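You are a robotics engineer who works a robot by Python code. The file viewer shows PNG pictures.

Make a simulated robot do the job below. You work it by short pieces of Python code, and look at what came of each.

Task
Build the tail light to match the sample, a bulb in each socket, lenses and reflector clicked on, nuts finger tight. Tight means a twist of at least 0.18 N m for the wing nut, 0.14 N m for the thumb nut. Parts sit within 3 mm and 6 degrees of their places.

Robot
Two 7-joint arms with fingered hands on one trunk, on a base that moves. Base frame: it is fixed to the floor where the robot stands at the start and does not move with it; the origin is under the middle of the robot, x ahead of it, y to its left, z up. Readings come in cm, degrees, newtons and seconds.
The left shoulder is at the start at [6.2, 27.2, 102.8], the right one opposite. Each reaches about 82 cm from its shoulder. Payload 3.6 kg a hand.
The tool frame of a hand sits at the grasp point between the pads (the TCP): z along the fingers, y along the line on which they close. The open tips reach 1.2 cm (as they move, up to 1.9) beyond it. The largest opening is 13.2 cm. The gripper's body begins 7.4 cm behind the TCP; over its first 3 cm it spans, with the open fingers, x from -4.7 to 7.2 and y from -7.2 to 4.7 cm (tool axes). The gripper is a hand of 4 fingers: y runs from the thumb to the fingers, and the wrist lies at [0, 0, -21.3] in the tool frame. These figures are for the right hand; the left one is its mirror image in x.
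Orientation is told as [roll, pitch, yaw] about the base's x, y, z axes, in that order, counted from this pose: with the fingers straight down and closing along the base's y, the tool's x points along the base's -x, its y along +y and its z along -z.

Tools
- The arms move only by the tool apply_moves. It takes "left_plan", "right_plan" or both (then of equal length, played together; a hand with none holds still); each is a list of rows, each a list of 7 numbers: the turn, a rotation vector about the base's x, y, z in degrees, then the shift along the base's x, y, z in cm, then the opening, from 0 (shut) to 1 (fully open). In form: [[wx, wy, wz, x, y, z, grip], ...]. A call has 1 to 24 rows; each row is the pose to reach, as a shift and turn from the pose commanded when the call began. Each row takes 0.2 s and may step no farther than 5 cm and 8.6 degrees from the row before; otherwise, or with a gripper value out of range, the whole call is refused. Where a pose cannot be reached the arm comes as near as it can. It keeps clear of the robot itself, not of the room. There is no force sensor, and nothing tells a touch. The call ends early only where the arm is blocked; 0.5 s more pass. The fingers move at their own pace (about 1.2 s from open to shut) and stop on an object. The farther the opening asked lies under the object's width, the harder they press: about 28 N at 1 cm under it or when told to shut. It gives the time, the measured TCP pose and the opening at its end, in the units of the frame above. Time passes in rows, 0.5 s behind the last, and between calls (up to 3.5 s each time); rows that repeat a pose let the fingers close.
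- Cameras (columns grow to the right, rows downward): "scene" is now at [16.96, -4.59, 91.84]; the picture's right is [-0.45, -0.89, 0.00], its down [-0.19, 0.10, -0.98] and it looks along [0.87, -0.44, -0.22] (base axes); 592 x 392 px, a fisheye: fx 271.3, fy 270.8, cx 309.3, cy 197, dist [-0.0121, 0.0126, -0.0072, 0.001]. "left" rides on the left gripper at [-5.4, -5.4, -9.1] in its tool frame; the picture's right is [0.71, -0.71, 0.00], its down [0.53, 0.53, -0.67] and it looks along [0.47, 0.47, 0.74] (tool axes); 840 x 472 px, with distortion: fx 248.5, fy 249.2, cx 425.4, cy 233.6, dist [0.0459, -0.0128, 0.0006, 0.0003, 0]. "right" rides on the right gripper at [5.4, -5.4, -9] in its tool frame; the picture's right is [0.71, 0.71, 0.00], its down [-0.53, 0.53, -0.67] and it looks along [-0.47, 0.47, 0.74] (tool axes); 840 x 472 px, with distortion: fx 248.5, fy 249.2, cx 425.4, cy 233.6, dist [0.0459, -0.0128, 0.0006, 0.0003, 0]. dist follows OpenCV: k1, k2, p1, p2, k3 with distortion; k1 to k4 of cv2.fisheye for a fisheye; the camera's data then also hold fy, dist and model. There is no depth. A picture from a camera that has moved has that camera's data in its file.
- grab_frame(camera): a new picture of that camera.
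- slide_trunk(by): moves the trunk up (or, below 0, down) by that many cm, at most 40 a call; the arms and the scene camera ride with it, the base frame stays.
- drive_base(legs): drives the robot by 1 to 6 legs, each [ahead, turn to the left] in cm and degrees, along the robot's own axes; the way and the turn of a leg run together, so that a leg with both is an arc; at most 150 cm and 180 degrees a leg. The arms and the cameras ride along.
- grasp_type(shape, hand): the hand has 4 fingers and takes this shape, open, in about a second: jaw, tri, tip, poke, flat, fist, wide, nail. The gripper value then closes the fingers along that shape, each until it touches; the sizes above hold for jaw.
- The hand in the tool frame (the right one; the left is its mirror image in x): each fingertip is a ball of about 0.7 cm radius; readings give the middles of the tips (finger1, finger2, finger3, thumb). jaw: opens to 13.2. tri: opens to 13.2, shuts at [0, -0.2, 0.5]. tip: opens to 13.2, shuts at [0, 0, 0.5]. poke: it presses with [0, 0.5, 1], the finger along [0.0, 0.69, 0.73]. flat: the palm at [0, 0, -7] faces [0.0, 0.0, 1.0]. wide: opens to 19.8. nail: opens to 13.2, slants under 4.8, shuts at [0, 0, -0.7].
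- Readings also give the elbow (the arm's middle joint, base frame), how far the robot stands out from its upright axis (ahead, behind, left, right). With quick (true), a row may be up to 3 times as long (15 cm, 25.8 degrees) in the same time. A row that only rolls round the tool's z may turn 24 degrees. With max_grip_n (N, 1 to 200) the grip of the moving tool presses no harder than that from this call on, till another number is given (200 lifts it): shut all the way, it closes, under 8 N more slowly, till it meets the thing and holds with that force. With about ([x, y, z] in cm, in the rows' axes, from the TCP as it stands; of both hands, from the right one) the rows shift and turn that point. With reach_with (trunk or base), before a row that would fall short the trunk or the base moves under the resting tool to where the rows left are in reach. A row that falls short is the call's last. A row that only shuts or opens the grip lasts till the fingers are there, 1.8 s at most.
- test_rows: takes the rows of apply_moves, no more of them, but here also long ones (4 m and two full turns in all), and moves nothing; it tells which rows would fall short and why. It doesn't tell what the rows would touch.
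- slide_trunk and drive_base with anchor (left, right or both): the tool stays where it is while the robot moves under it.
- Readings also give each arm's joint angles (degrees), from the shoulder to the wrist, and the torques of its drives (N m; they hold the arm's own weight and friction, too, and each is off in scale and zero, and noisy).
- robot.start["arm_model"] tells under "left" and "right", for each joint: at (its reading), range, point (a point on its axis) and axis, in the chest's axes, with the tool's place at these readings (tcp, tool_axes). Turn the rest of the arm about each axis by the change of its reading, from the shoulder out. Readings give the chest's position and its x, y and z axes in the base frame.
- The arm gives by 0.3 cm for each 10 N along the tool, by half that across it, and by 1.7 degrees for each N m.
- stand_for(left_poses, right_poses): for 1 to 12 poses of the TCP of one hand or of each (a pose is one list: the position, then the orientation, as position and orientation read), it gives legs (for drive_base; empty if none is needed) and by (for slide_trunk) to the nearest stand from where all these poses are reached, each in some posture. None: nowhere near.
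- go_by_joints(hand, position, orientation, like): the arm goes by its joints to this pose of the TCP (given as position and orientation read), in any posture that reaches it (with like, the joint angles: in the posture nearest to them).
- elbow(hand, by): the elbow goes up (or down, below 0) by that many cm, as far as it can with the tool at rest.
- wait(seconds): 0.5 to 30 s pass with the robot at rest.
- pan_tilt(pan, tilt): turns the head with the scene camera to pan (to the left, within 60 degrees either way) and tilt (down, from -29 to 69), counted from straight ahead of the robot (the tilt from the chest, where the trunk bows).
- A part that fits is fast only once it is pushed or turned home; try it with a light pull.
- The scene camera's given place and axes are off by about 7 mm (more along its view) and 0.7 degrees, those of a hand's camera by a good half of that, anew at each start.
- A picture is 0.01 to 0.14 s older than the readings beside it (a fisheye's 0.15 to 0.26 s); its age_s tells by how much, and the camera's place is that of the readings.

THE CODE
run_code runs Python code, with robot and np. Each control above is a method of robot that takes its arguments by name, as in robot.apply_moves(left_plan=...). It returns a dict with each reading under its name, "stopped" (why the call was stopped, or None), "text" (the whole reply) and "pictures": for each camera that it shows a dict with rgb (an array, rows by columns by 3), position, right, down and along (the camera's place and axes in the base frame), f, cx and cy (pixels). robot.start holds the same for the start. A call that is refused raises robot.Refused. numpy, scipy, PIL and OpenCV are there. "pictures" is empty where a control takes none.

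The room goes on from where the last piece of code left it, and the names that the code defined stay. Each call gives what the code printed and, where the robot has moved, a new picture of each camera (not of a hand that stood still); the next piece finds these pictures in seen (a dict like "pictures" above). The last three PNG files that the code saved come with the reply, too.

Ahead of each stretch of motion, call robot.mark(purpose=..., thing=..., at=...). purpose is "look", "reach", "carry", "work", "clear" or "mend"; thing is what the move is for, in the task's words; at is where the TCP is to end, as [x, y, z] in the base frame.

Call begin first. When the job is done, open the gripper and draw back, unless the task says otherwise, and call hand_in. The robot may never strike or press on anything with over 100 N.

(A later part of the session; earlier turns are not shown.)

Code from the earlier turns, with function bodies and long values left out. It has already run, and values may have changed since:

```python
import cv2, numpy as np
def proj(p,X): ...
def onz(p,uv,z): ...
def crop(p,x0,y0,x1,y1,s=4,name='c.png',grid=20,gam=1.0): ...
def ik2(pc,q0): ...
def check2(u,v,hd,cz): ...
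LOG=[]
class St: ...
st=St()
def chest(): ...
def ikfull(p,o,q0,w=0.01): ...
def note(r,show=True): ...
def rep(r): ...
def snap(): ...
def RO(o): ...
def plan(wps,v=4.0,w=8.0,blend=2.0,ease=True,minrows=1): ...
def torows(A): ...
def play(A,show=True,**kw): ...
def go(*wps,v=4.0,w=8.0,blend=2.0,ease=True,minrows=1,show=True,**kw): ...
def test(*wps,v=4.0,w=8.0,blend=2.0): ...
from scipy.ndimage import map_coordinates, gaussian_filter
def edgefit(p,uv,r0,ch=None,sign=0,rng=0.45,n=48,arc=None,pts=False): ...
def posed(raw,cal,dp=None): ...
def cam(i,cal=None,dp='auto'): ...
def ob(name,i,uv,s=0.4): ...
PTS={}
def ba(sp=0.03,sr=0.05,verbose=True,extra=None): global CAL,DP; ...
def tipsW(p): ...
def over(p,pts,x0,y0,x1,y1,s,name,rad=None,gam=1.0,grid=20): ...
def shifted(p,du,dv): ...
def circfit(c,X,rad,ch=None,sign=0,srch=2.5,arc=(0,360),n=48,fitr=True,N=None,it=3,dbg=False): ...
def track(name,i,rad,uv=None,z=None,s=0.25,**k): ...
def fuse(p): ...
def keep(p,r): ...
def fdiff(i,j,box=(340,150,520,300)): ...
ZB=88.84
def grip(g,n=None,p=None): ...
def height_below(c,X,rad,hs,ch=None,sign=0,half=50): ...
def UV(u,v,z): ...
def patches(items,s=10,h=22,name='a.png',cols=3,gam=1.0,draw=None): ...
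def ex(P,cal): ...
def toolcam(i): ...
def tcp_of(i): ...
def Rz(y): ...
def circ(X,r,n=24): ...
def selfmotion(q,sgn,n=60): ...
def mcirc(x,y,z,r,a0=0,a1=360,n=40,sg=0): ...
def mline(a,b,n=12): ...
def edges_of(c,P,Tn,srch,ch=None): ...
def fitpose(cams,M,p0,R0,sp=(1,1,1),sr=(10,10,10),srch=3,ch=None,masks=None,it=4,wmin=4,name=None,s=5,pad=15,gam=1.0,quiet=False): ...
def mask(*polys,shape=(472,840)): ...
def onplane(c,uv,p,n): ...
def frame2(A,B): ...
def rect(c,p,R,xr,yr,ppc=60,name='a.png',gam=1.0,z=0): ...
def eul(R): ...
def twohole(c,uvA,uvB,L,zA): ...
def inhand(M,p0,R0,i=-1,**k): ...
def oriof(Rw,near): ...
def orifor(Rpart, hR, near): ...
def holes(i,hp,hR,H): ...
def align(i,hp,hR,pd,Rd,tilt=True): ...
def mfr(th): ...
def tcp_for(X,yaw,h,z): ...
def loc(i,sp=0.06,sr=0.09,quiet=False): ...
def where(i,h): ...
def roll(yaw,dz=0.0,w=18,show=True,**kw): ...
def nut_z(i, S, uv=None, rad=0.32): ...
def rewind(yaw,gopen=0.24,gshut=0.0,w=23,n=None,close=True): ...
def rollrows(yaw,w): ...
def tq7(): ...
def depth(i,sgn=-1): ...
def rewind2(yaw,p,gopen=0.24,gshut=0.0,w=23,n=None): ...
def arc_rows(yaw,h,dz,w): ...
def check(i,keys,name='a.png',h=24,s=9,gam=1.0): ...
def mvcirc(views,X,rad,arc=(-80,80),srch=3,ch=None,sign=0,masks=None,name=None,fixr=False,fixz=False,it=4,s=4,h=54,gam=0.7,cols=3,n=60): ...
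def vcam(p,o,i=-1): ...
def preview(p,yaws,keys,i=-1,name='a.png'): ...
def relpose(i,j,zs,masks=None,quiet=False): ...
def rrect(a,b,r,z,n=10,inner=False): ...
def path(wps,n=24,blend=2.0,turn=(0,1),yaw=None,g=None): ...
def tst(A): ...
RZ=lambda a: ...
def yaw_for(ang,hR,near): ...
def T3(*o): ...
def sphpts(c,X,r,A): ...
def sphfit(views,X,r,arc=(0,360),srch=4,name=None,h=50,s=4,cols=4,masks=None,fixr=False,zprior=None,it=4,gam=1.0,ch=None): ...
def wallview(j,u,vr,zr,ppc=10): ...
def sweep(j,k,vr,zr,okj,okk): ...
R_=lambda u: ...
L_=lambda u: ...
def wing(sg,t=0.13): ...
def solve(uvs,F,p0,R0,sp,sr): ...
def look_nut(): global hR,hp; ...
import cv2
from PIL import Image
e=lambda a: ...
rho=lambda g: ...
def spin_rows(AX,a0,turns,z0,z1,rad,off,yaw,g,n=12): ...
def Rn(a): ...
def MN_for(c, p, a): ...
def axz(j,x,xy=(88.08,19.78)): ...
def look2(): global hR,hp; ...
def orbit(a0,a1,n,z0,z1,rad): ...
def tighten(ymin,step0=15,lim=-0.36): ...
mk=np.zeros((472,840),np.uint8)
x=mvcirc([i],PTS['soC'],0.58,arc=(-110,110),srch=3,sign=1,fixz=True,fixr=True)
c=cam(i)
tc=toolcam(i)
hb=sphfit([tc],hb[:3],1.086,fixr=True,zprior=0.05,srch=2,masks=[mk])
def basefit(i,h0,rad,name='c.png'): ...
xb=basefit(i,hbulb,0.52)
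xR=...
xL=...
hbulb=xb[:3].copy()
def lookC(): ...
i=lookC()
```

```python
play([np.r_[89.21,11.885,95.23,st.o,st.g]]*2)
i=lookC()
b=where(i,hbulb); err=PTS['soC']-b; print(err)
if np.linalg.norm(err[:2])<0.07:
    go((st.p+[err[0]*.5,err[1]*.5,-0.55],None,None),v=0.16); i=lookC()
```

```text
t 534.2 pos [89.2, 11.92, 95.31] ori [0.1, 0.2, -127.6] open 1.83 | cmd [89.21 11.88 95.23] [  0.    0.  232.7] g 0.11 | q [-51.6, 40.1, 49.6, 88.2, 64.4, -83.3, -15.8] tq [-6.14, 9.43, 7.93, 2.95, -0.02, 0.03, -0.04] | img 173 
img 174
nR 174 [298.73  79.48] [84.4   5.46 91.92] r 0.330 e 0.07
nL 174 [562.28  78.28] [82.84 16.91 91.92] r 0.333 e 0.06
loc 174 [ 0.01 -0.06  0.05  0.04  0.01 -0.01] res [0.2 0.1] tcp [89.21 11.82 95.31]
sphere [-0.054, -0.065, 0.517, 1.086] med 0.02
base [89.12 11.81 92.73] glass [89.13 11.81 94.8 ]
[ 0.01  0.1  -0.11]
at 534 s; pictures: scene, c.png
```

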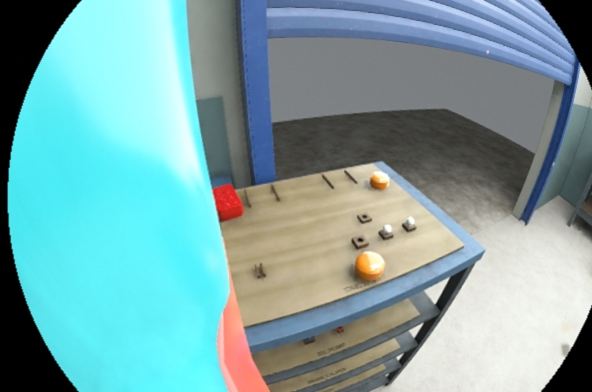

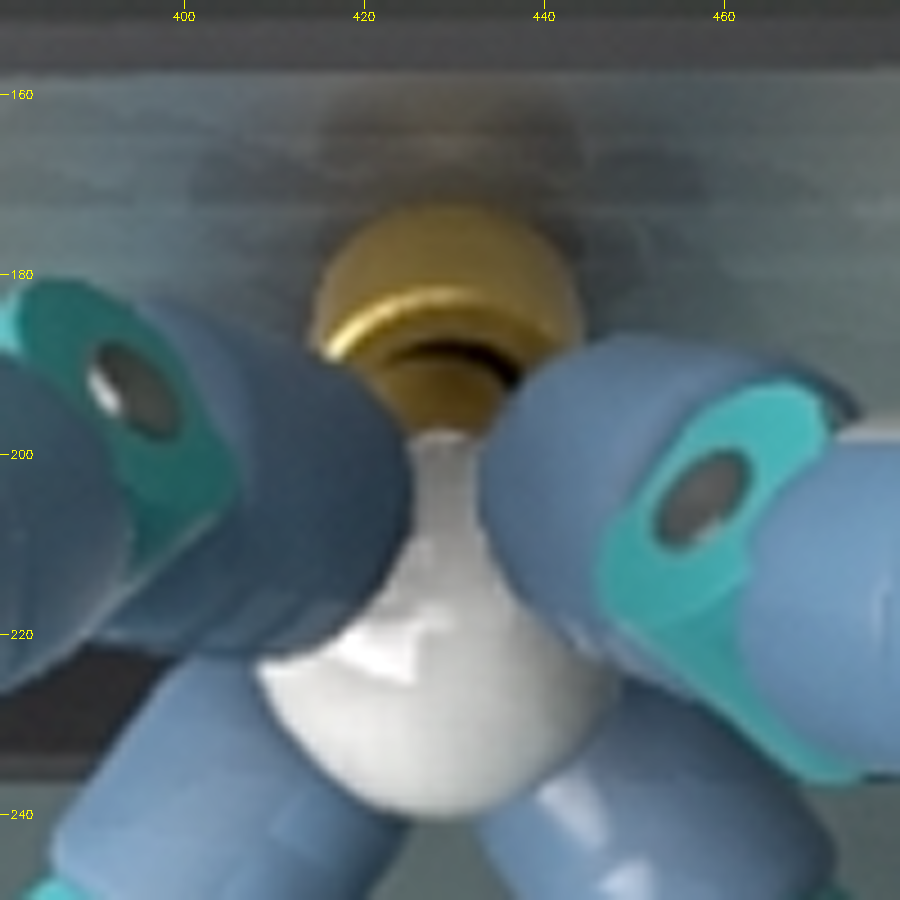

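```python
print(st.r['left_fingertips'],st.r['left_opening'])
g=robot.grab_frame(camera='left'); print(g['text'][:600])
i=lookC()
```

```text
[[-1.2, 0.01, 0.35], [0.03, 1.22, 0.33], [1.21, 0.02, 0.39], [0.02, -1.24, 0.48]] 1.83
taken
img 175
nR 175 [298.73  79.48] [84.4   5.46 91.92] r 0.331 e 0.06
nL 175 [562.29  78.26] [82.84 16.91 91.92] r 0.333 e 0.06
loc 175 [ 0.01 -0.06  0.05  0.04  0.01 -0.01] res [0.2 0.1] tcp [89.21 11.82 95.31]
sphere [-0.054, -0.065, 0.518, 1.086] med 0.05
base [89.13 11.81 92.72] glass [89.13 11.81 94.8 ]
at 534 s; pictures: c.png
```

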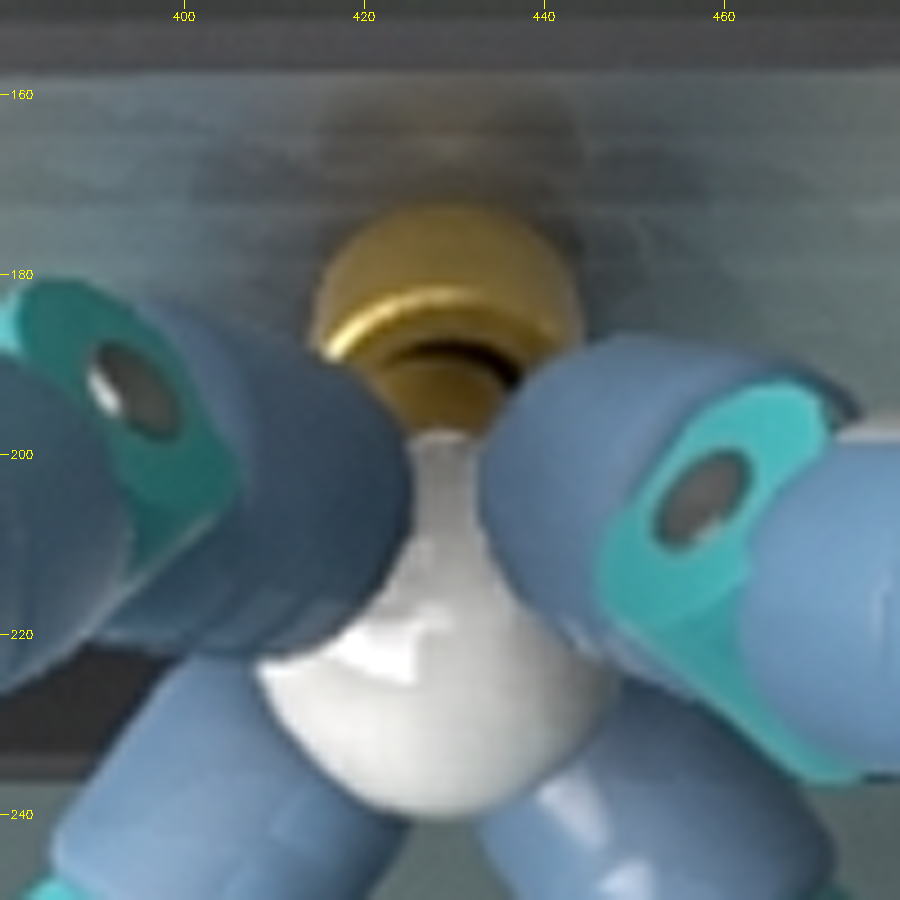

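```python
A=[np.r_[89.23,11.95,z,st.o,st.g] for z in (95.2,95.15,95.08,94.98,94.85,94.72,94.62)]
r=play(A); print(r['left_fingertips']); i=lookC()
```

```text
t 536.1 pos [89.15, 12.03, 94.82] ori [0.1, 0.2, -127.6] open 1.79 | cmd [89.23 11.95 94.62] [  0.    0.  232.7] g 0.11 | q [-51.0, 39.9, 49.1, 87.2, 64.0, -82.6, -16.4] tq [-6.35, 9.74, 8.29, 2.97, -0.21, 0.13, -0.01] | img 175 
[[-1.2, 0.01, 0.35], [0.03, 1.22, 0.33], [1.23, -0.02, 0.36], [0.02, -1.24, 0.48]]
img 176
nR 176 [289.52  81.83] [84.43  5.33 91.92] r 0.335 e 0.06
nL 176 [565.79  80.64] [82.84 16.95 91.92] r 0.339 e 0.05
loc 176 [ 0.03 -0.01 -0.1   0.01  0.01  0.01] res [0.1 0.4] tcp [89.22 11.96 94.69]
sphere [-0.083, -0.094, 0.515, 1.086] med 0.01
base [89.1  11.95 92.11] glass [89.1  11.95 94.18]
at 536 s; pictures: scene, left, c.png
```

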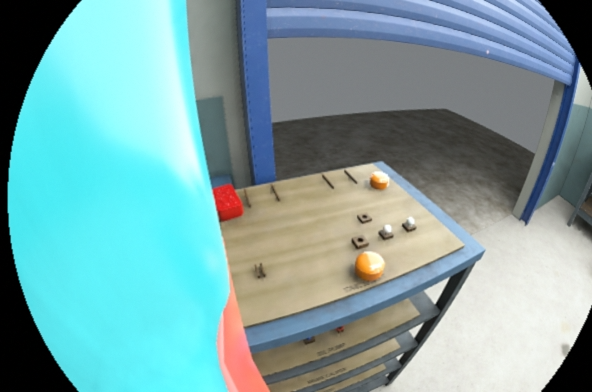

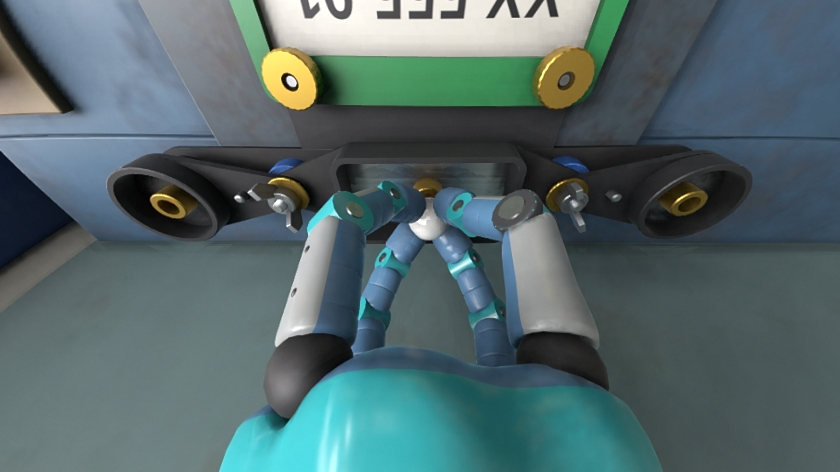

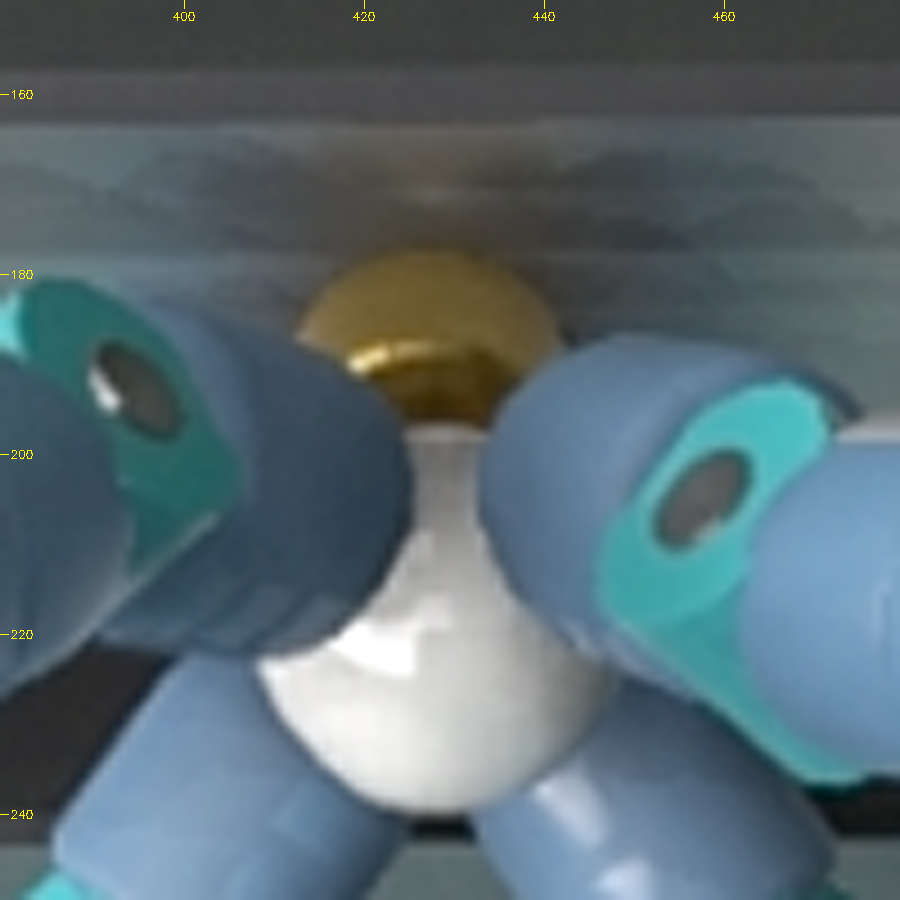

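```python
robot.mark(purpose="work",thing="large bulb",at=[89.25,11.9,93.9])
for z in (94.25,93.95):
    go(([89.26,11.89,z],None,None),v=0.15); i=lookC(); print(st.r['left_fingertips'])
```

```text
t 537.4 pos [89.28, 12.04, 94.22] ori [0.1, 0.2, -127.6] open 1.76 | cmd [89.26 11.89 94.25] [  0.    0.  232.7] g 0.11 | q [-50.7, 39.8, 48.7, 86.9, 63.7, -82.2, -16.5] tq [-6.11, 9.83, 8.17, 3.14, -0.07, 0.08, -0.04] | img 176 
img 177
nR 177 [287.2   83.86] [84.44  5.46 91.92] r 0.331 e 0.06
nL 177 [570.29  82.6 ] [82.87 16.89 91.92] r 0.335 e 0.07
loc 177 [-0.02 -0.05  0.05  0.03 -0.    0.01] res [0.1 0.1] tcp [89.23 11.91 94.31]
sphere [-0.103, -0.106, 0.513, 1.086] med 0.05
base [89.08 11.89 91.72] glass [89.08 11.9  93.8 ]
[[-1.19, 0.03, 0.4], [-0.05, 1.22, 0.35], [1.23, -0.02, 0.36], [0.02, -1.24, 0.48]]
t 538.5 pos [89.19, 11.78, 94.33] ori [0.1, 0.3, -127.6] open 1.81 | cmd [89.26 11.89 93.95] [  0.    0.  232.7] g 0.11 | q [-50.6, 39.8, 48.6, 86.7, 63.6, -82.1, -16.5] tq [-5.6, 9.27, 6.2, 2.76, 0.1, 0.21, -0.02] | img 177 
img 178
nR 178 [286.16  84.26] [84.45  5.28 91.92] r 0.334 e 0.07
nL 178 [571.62  82.96] [82.87 16.87 91.92] r 0.338 e 0.06
loc 178 [ 0.    0.04 -0.07 -0.02 -0.   -0.02] res [0.1 0.2] tcp [89.23 11.9  94.23]
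sphere [-0.079, -0.054, 0.512, 1.086] med 0.01
base [89.14 11.87 91.65] glass [89.14 11.87 93.72]
[[-1.23, 0.0, 0.35], [0.0, 1.21, 0.29], [1.2, 0.03, 0.32], [0.02, -1.24, 0.48]]
at 538 s; pictures: scene, left, c.png
```

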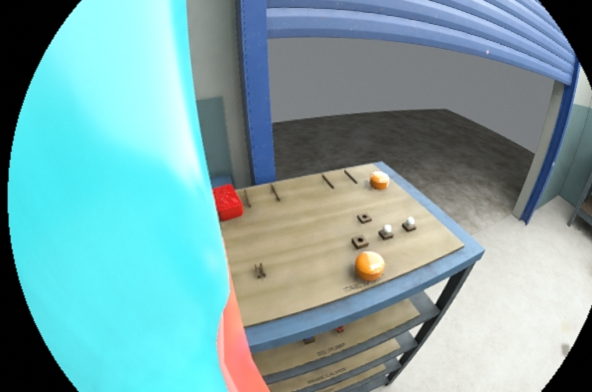

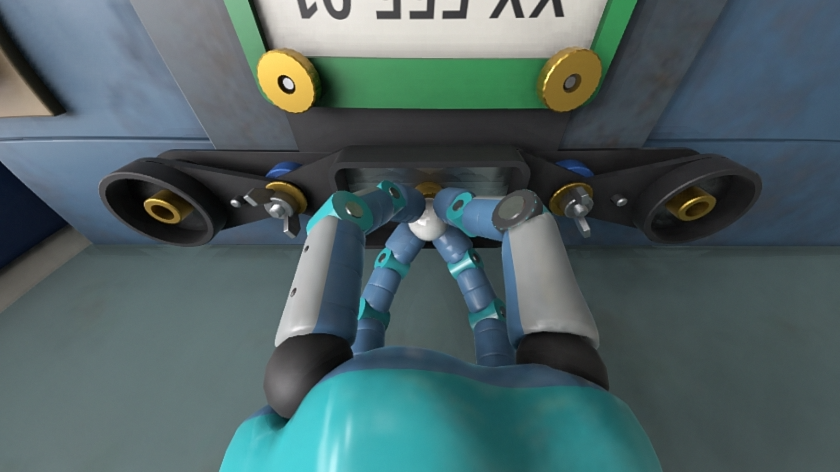

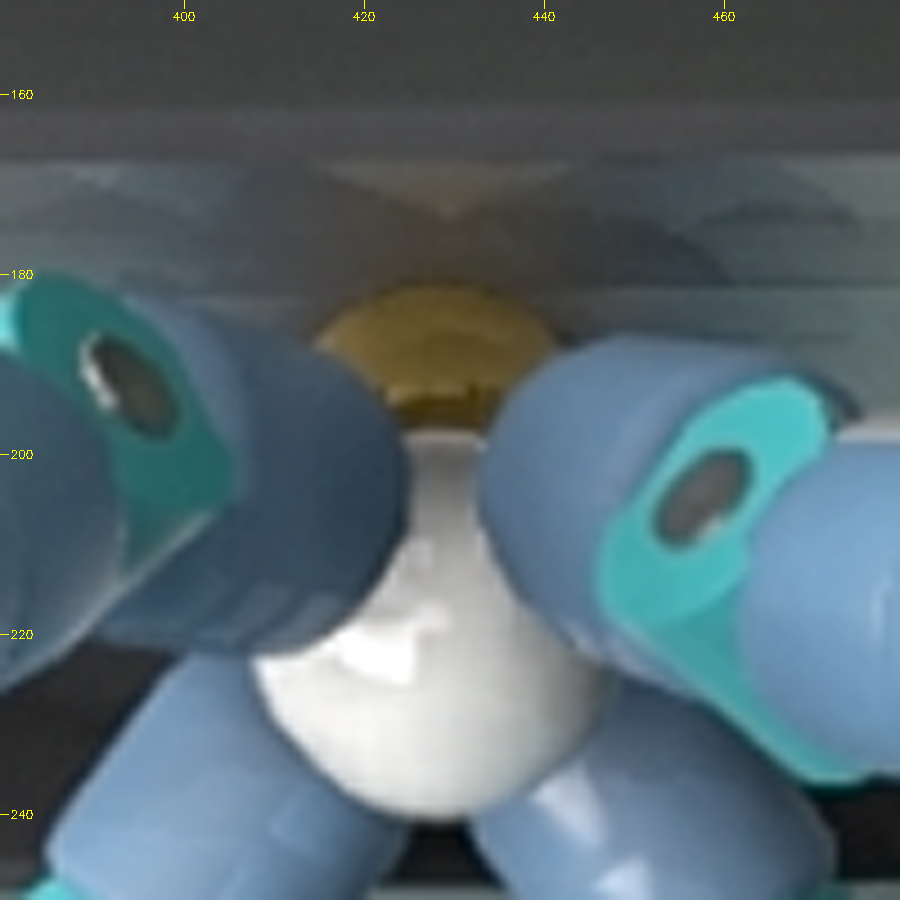

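```python
go(([89.26,11.89,93.65],None,None),v=0.15); i=lookC(); print(st.r['left_fingertips'])
```

```text
t 539.6 pos [89.19, 11.78, 94.3] ori [0.3, 0.2, -127.5] open 1.8 | cmd [89.26 11.89 93.65] [  0.    0.  232.7] g 0.11 | q [-50.5, 39.8, 48.5, 86.5, 63.5, -82.0, -16.6] tq [-5.02, 7.65, 4.41, 2.23, 0.12, 0.39, -0.01] | img 178 
img 179
nR 179 [285.92  84.45] [84.46  5.27 91.92] r 0.335 e 0.07
nL 179 [572.1   82.97] [82.86 16.85 91.92] r 0.338 e 0.07
loc 179 [-0.    0.05 -0.07 -0.03 -0.01  0.01] res [0.2 0.2] tcp [89.23 11.9  94.21]
sphere [-0.059, -0.036, 0.512, 1.086] med 0.07
base [89.17 11.88 91.62] glass [89.17 11.87 93.7 ]
[[-1.23, 0.0, 0.35], [0.0, 1.21, 0.29], [1.16, -0.02, 0.36], [0.02, -1.24, 0.48]]
at 540 s; pictures: scene, c.png
```

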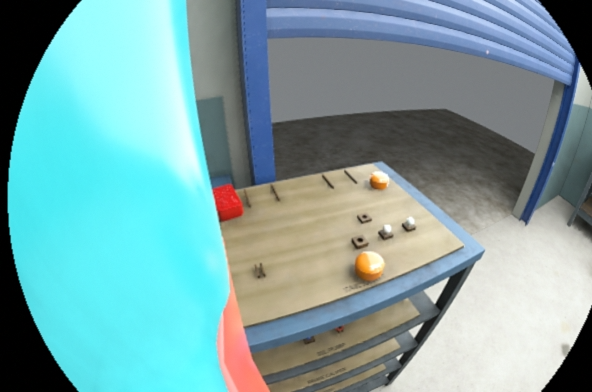

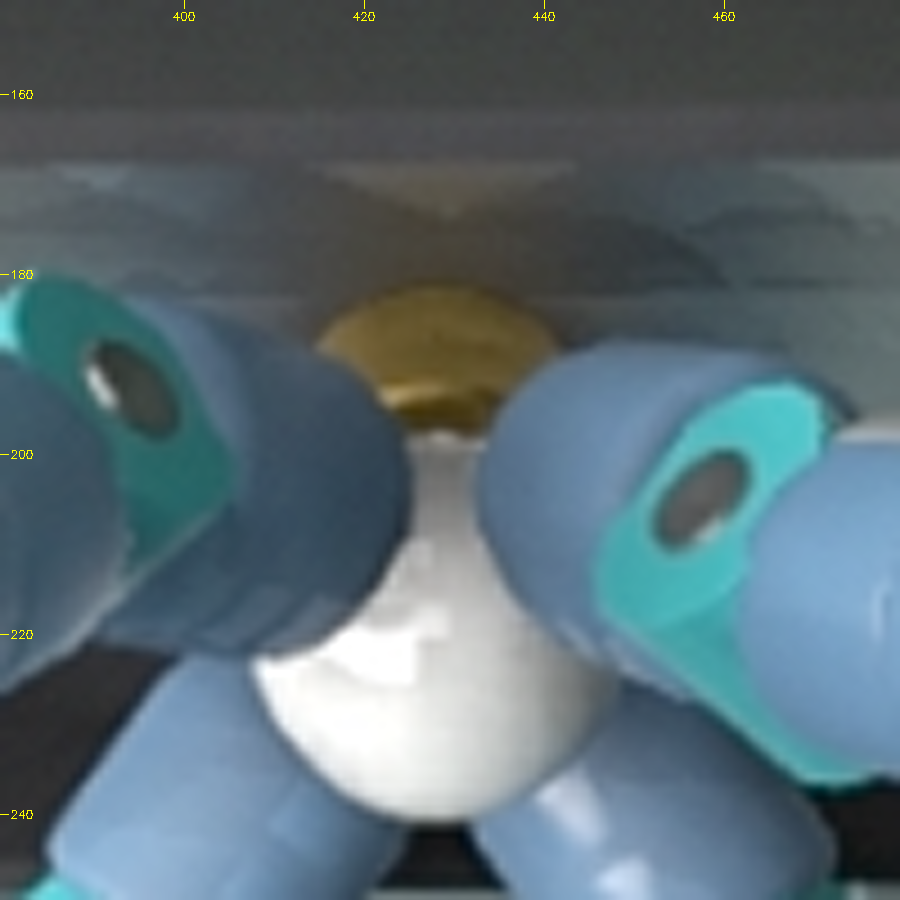

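```python
r=play([np.r_[89.26,11.89,z,st.o,st.g] for z in (93.95,94.2,94.36,94.45)]); i=lookC(); print(st.r['left_fingertips'])
```

```text
t 540.9 pos [89.22, 12.04, 94.48] ori [0.1, 0.1, -127.5] open 1.79 | cmd [89.26 11.89 94.45] [  0.    0.  232.7] g 0.11 | q [-50.9, 39.9, 48.8, 87.2, 63.9, -82.4, -16.3] tq [-6.25, 10.49, 8.09, 3.22, 0.02, 0.07, -0.07] | img 179 
img 180
nR 180 [290.14  83.2 ] [84.41  5.46 91.92] r 0.331 e 0.06
nL 180 [569.28  82.08] [82.85 16.91 91.92] r 0.337 e 0.06
loc 180 [ 0.   -0.06  0.04  0.03  0.01 -0.01] res [0.1 0.1] tcp [89.22 11.87 94.5 ]
sphere [-0.112, -0.09, 0.514, 1.086] med 0.04
base [89.08 11.83 91.91] glass [89.08 11.83 93.98]
[[-1.23, 0.0, 0.35], [-0.03, 1.17, 0.33], [1.2, -0.06, 0.3], [0.02, -1.24, 0.48]]
at 541 s; pictures: scene, left, c.png
```

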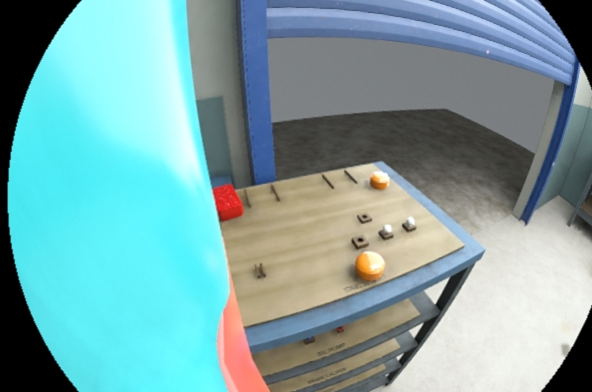

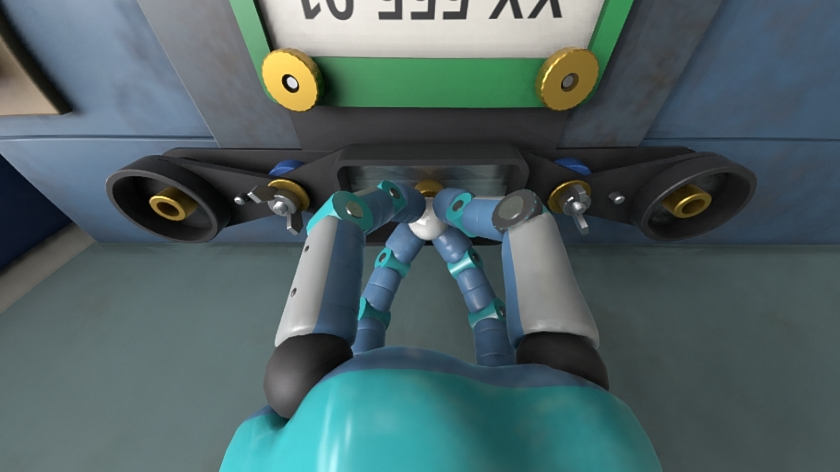

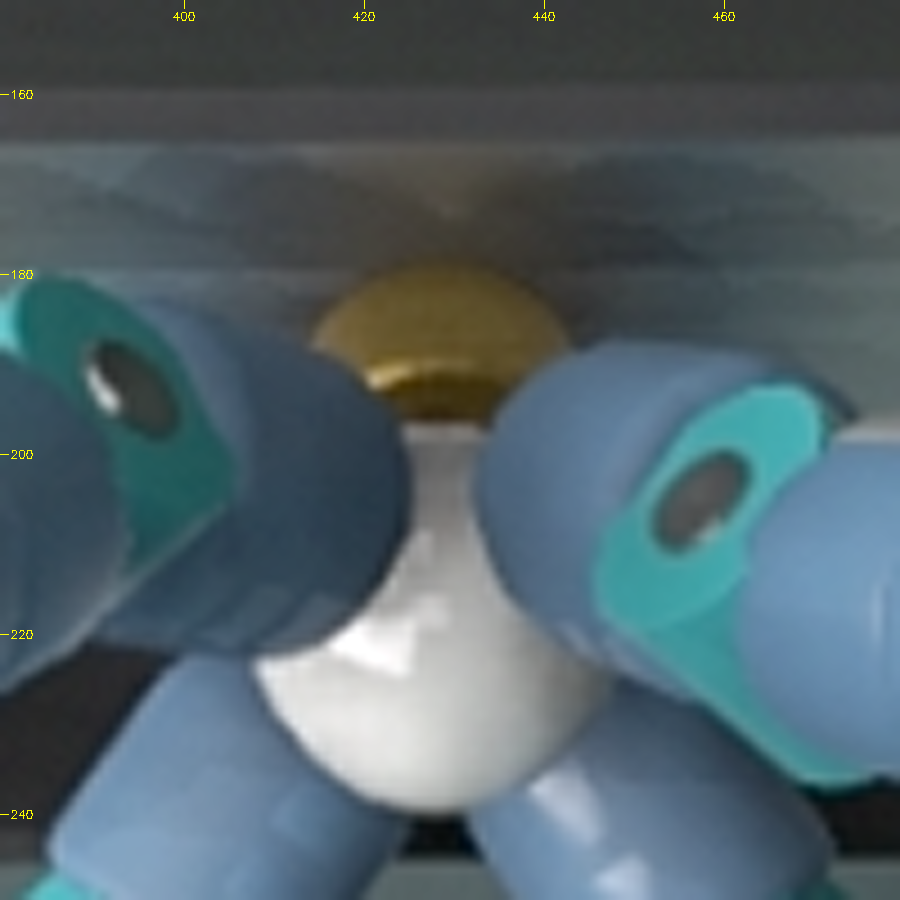

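```python
def wallz(j,X,rad,z0,name=None,ch=[1,0,-1],arc=(-55,55)):
    c=cam(j); d=c['position']-X; a0=np.arctan2(d[1],d[0]); A=a0+np.radians(np.linspace(*arc,25))
    zs=np.arange(z0-0.45,z0+0.45,0.01); im=c['rgb'].astype(float)@np.array(ch,float); v=[]
    for z in zs:
        u=proj(c,np.c_[X[0]+rad*np.cos(A),X[1]+rad*np.sin(A),0*A+z]); v.append(map_coordinates(im,[u[:,1],u[:,0]],order=3,prefilter=False).mean())
    g=np.gradient(v); return round(zs[np.argmax(g)],2)
for j in (172,173,176,145,151,152,162):
    try:
        xo=mvcirc([j],PTS['soC'],0.85,arc=(-180,180),srch=2,sign=-1,ch=[1,0,-1],fixz=True) if j in (145,151,152,162) else None
        xi=mvcirc([j],PTS['soC'],0.58,arc=(-180,180),srch=4,sign=1,ch=[1,0,0],fixz=True) if j in (145,151,152,162) else PTS['soC']
        print(j,'floor',wallz(j,xi[:3],0.85,91.55), wallz(j,xi[:3],0.88,91.55))
    except Exception as ex: print(j,ex)
for j in (172,178):
    for k in ('soL','soR'): print(j,k,wallz(j,PTS[k],0.77,91.95))
xo=mvcirc([158],PTS['soR'],0.77,arc=(-180,180),srch=2,sign=-1,ch=[1,0,-1],fixz=True)
crop(cam(152),240,40,330,130,s=8,name='c1.png',gam=0.6); crop(cam(178),120,170,220,250,s=8,name='c2.png',gam=0.6)
```

```text
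172 floor 91.38 91.44
173 floor 91.37 91.43
176 floor 91.42 91.48
circle [89.18, 11.854, 92.62, 0.858] med 0.20
circle [89.177, 11.87, 92.62, 0.579] med 0.01
145 floor 91.39 91.51
circle [89.17, 11.894, 92.62, 0.875] med 0.21
circle [89.195, 11.908, 92.62, 0.581] med 0.09
151 floor 91.28 91.44
circle [89.08, 11.859, 92.62, 0.874] med 0.20
circle [89.12, 11.866, 92.62, 0.577] med 0.08
152 floor 91.41 91.49
circle [89.221, 11.871, 92.62, 0.866] med 0.31
circle [89.216, 11.88, 92.62, 0.583] med 0.09
162 floor 91.34 91.47
172 soL 91.88
172 soR 91.9
178 soL 92.06
178 soR 92.02
circle [91.231, -1.932, 92.872, 0.764] med 0.20
at 541 s; pictures: c1.png, c2.png
```

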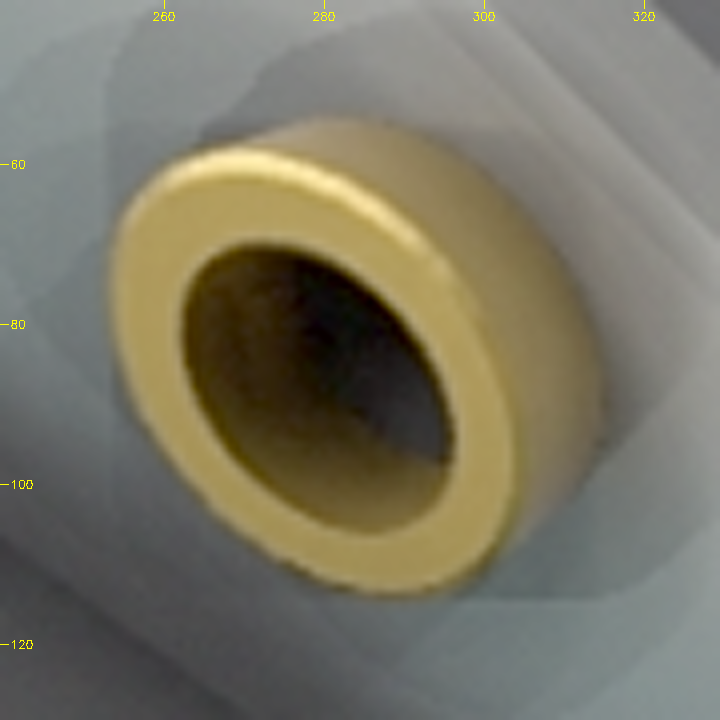

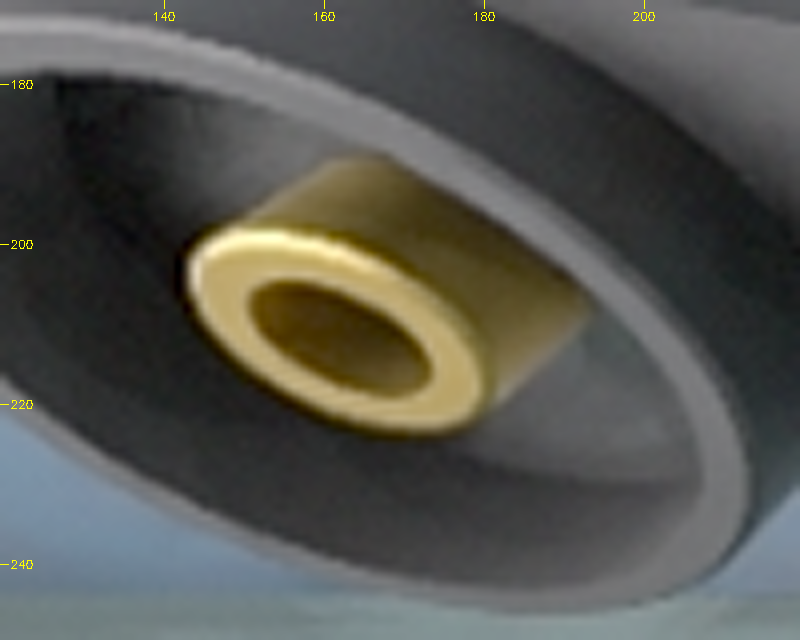

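```python
c=cam(169)
Pb=onz(c,(427.2,156.2),ZB)[0]
for z in (0.6,0.7,0.8,0.9,1.0): print(z,proj(c,Pb+[0,0,z]).round(1))
c=cam(171); crop(c,400,145,455,205,s=16,name='c1.png',gam=0.6,grid=10)
for z in (0.7,0.8,0.9,1.0):
    x=mvcirc([171],[64.82,-39.19,ZB+z],0.6,arc=(-180,180),srch=3,sign=1,fixz=True)
    print(z,[ (d,proj(c,x[:3]+[0,0,-d]+x[3]*e(7.7))[0,1].round(1)) for d in (0.6,0.7,0.8,0.9,1.0)])
print('holder bottom edge',onz(c,(427.6,152.0),ZB))
for j in (171,172,173):
    tc=toolcam(j)
    for L in (2.4,2.5,2.6,2.7):
        x=mvcirc([tc],[-0.06,0,L],0.52,arc=(-50,50),srch=3,sign=0,fixz=True,n=160)
```

```text
0.6 [[427.3 160.6]]
0.7 [[427.3 161.3]]
0.8 [[427.3 162.1]]
0.9 [[427.3 162.8]]
1.0 [[427.3 163.6]]
circle [65.072, -39.207, 89.54, 0.619] med 0.09
0.7 [(0.6, np.float64(179.9)), (0.7, np.float64(179.2)), (0.8, np.float64(178.5)), (0.9, np.float64(177.7)), (1.0, np.float64(177.0))]
circle [65.017, -39.216, 89.64, 0.615] med 0.05
0.8 [(0.6, np.float64(179.9)), (0.7, np.float64(179.1)), (0.8, np.float64(178.4)), (0.9, np.float64(177.7)), (1.0, np.float64(177.0))]
circle [64.962, -39.224, 89.74, 0.611] med 0.09
0.9 [(0.6, np.float64(179.8)), (0.7, np.float64(179.1)), (0.8, np.float64(178.4)), (0.9, np.float64(177.7)), (1.0, np.float64(176.9))]
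circle [64.908, -39.232, 89.84, 0.607] med 0.09
1.0 [(0.6, np.float64(179.8)), (0.7, np.float64(179.1)), (0.8, np.float64(178.3)), (0.9, np.float64(177.6)), (1.0, np.float64(176.9))]
holder bottom edge [[ 63.73 -39.34  88.84]]
circle [-0.153, -0.144, 2.4, 0.443] med 0.05
circle [-0.1, -0.095, 2.5, 0.453] med 0.01
circle [-0.054, -0.051, 2.6, 0.455] med 0.03
circle [-0.005, -0.005, 2.7, 0.46] med 0.06
circle [-0.062, -0.034, 2.4, 0.612] med 0.09
circle [-0.02, 0.007, 2.5, 0.61] med 0.09
circle [0.028, 0.053, 2.6, 0.616] med 0.09
circle [0.075, 0.098, 2.7, 0.619] med 0.10
circle [-0.088, -0.057, 2.4, 0.572] med 0.09
circle [-0.042, -0.013, 2.5, 0.574] med 0.09
circle [0.008, 0.034, 2.6, 0.581] med 0.10
circle [-0.114, -0.165, 2.7, 0.533] med 0.03
at 541 s; pictures: c1.png
```

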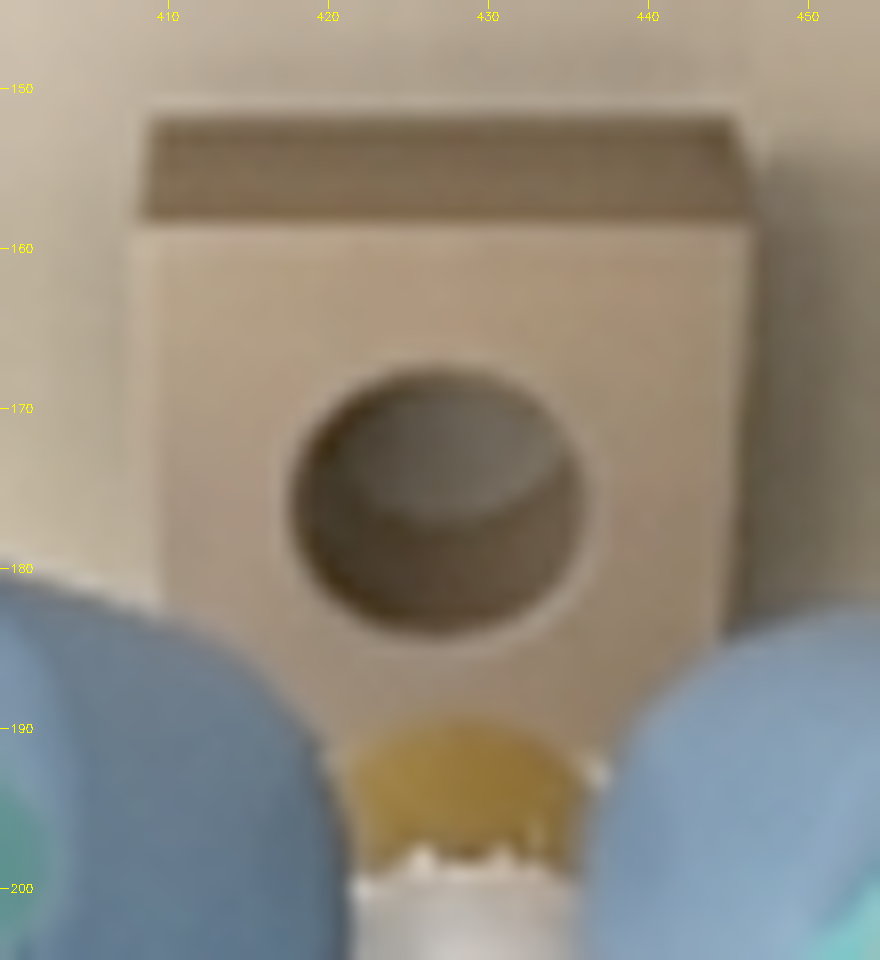

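```python
ims=[]
for j,key,rad in ((152,'soC',0.58),(151,'soC',0.58),(162,'soC',0.58),(158,'soR',0.48),(146,'soL',0.48),(153,'soL',0.48)):
    c=cam(j); x=mvcirc([j],PTS[key],rad,arc=(-180,180),srch=5,sign=1,ch=[1,0,0],fixz=True)
    u=proj(c,x[:3])[0]; x0,y0=int(u[0])-24,max(0,int(u[1])-24); sub=c['rgb'][y0:y0+48,x0:x0+48].astype(float)
    sub=np.clip(sub/110,0,1)**0.7*255; im=cv2.resize(sub.astype(np.uint8),None,fx=10,fy=10,interpolation=cv2.INTER_CUBIC).copy()
    d=c['position']-x[:3]; a0=np.arctan2(d[1],d[0])+np.pi; Aa=a0+np.radians(np.linspace(-50,50,7))
    for dep,col in ((0.8,(0,255,255)),(1.0,(255,0,255)),(1.2,(0,255,0))):
        for w in proj(c,np.c_[x[0]+rad*np.cos(Aa),x[1]+rad*np.sin(Aa),0*Aa+x[2]-dep]): cv2.circle(im,(int((w[0]-x0+.5)*10),int((w[1]-y0+.5)*10)),2,col,-1)
    ims.append(im)
Image.fromarray(np.vstack([np.hstack(ims[:3]),np.hstack(ims[3:])])).save('d.png')
```

```text
circle [89.12, 11.866, 92.62, 0.577] med 0.07
circle [89.195, 11.908, 92.62, 0.581] med 0.09
circle [89.216, 11.88, 92.62, 0.583] med 0.07
circle [91.229, -1.916, 92.872, 0.48] med 0.02
circle [87.29, 25.762, 92.856, 0.48] med 0.05
circle [87.41, 25.771, 92.856, 0.477] med 0.06
at 541 s; pictures: d.png
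```

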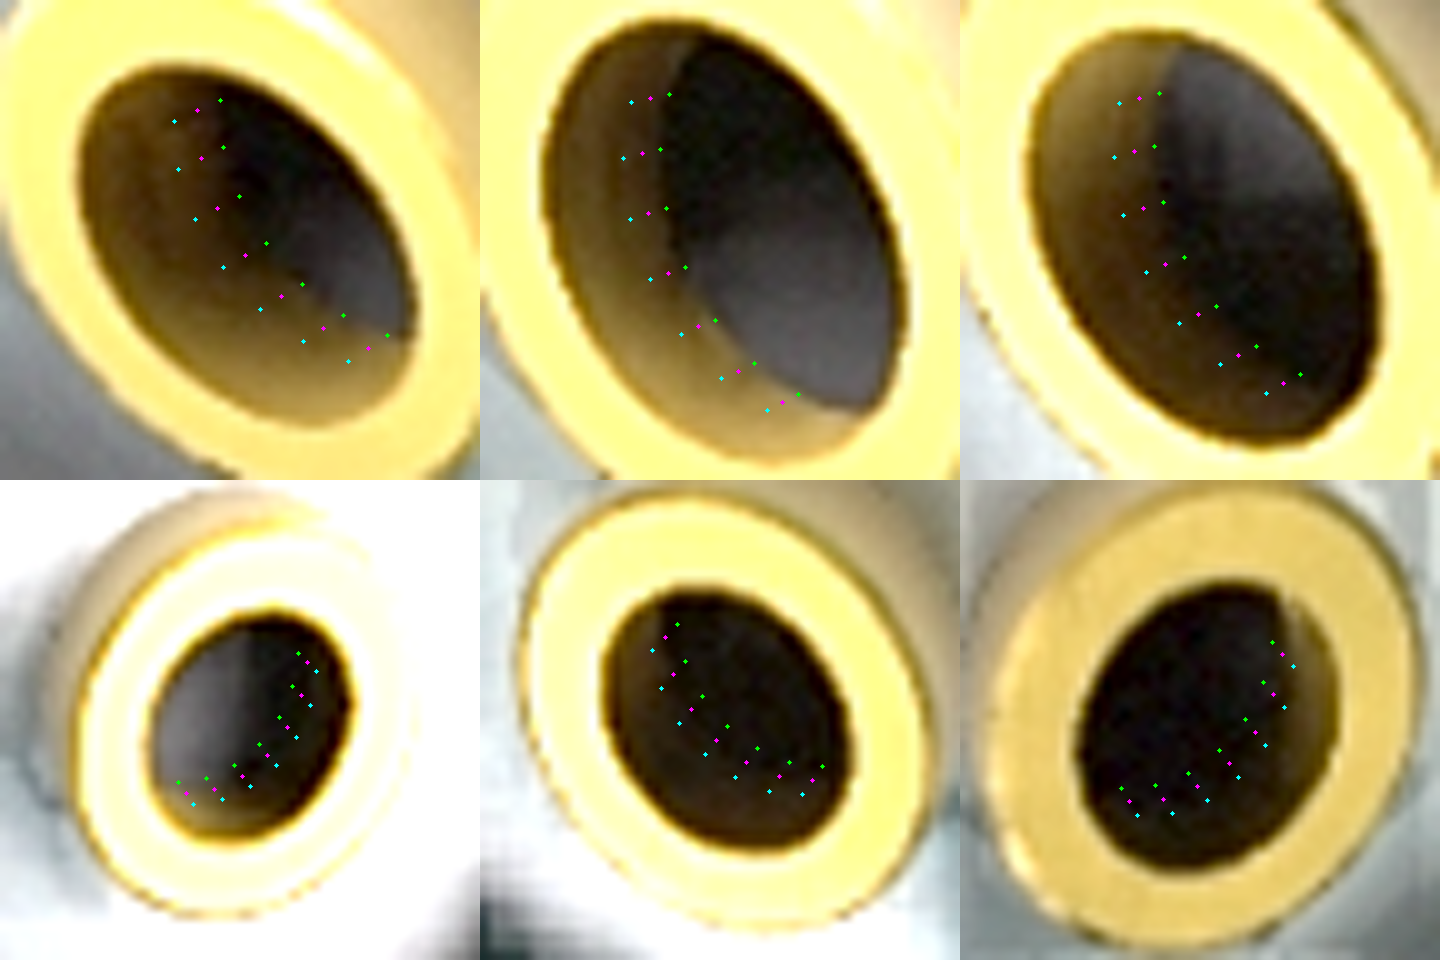

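```python
r=play([np.r_[89.26,11.89,z,st.o,st.g] for z in (94.25,94.0,93.75,93.55,93.4,93.3)],max_grip_n=16); i=lookC(); print(st.r['left_fingertips'])
```

```text
t 542.5 pos [89.27, 12.05, 94.13] ori [0.3, 0.4, -127.6] open 1.84 | cmd [89.26 11.89 93.3 ] [  0.    0.  232.7] g 0.11 | q [-50.3, 39.8, 48.4, 86.4, 63.3, -81.8, -16.7] tq [-3.81, 5.76, 1.51, 1.2, 0.18, 0.66, -0.02] | img 180 
img 181
nR 181 [285.91  84.7 ] [84.46  5.45 91.92] r 0.333 e 0.10
nL 181 [573.24  82.86] [82.89 16.91 91.92] r 0.335 e 0.05
loc 181 [-0.03 -0.06  0.03  0.03 -0.01  0.01] res [0.1 0.1] tcp [89.24 11.87 94.16]
sphere [-0.052, -0.016, 0.509, 1.086] med 0.02
base [89.21 11.85 91.58] glass [89.2  11.84 93.65]
[[-1.23, 0.0, 0.35], [0.0, 1.23, 0.26], [1.2, -0.06, 0.3], [0.02, -1.24, 0.48]]
at 543 s; pictures: scene, left, c.png
```

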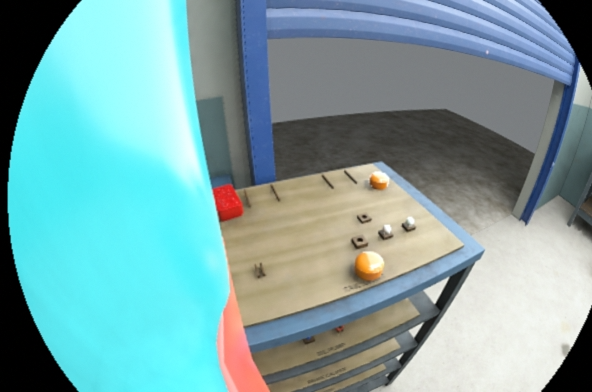

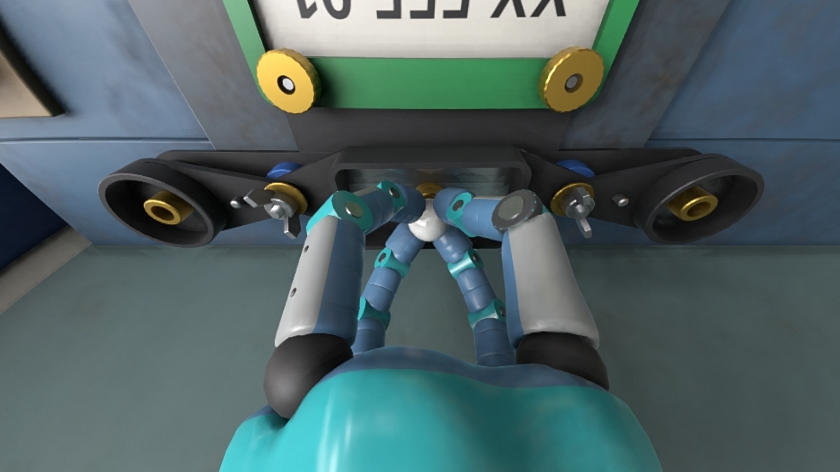

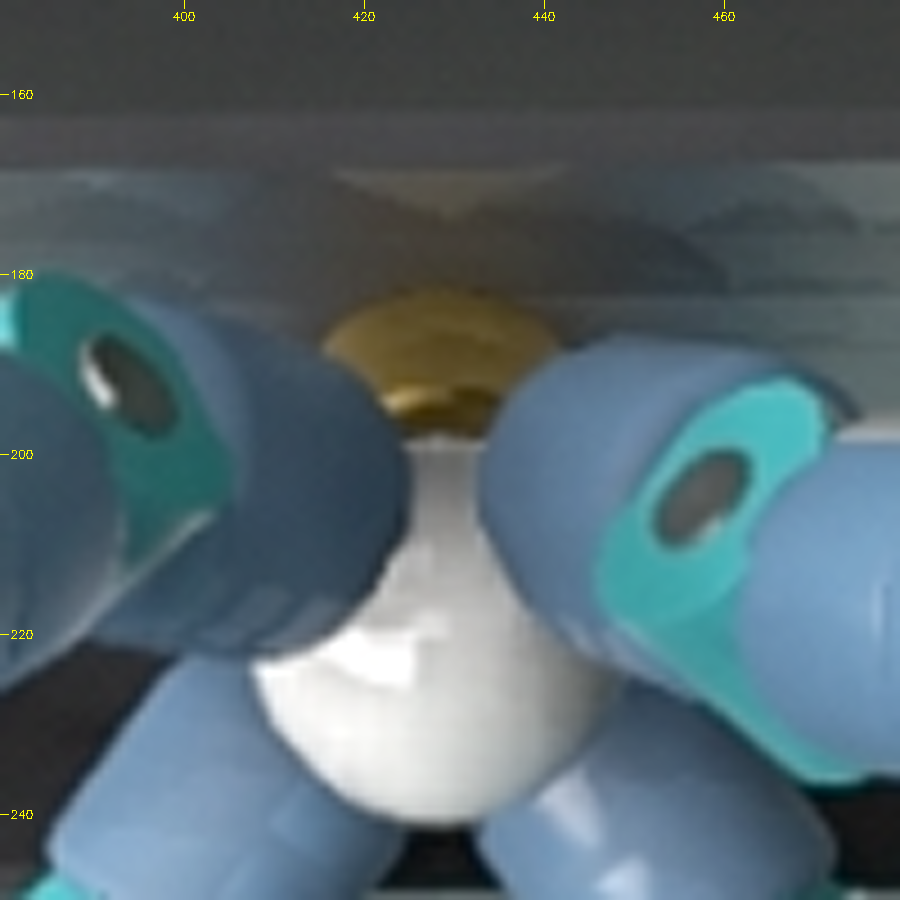

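```python
r=play([np.r_[89.26,11.89,z,st.o,st.g] for z in (93.7,93.97)],show=False)
r=roll(202.7,w=15); 
if tq7()>-0.2:
    r=roll(142.7,w=20)
snap(); i0=len(LOG)-1
r=play([np.r_[89.26,11.89,z,st.o,st.g] for z in (94.2,94.38,94.5)]); snap(); i=len(LOG)-1
crop(cam(i0),380,150,480,250,s=6,name='c1.png',gam=0.8); crop(cam(i),380,150,480,250,s=6,name='c2.png',gam=0.8)
Image.fromarray(np.hstack([np.array(Image.open('c1.png')),np.array(Image.open('c2.png'))])).save('c.png')
```

```text
t 544.1 pos [89.27, 11.97, 94.26] ori [-0.1, 0.2, -157.3] open 1.82 | cmd [89.26 11.89 93.97] [  0.    0.  202.7] g 0.11 | q [-53.4, 42.5, 45.4, 86.5, 67.2, -78.5, -44.7] tq [-6.23, 8.56, 7.14, 2.45, -0.22, 0.24, -0.08] | img 181 
t 545.2 pos [89.26, 11.94, 94.27] ori [-0.3, -0.1, 142.8] open 1.82 | cmd [89.26 11.89 93.97] [  0.    0.  142.7] g 0.11 | q [-55.3, 44.6, 42.8, 86.3, 69.8, -75.6, -103.2] tq [-5.98, 9.21, 6.59, 2.19, 0.23, 0.17, -0.09] | img 181 
img 182
t 545.9 pos [89.13, 12.04, 94.47] ori [-0.3, -0.2, 142.8] open 1.82 | cmd [89.26 11.89 94.5 ] [  0.    0.  142.7] g 0.11 | q [-55.9, 44.6, 43.2, 86.8, 70.1, -75.8, -103.1] tq [-6.52, 8.79, 8.27, 2.49, -0.01, -0.02, -0.01] | img 182 
img 183
at 546 s; pictures: scene, left, c1.png, c2.png, c.png
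```

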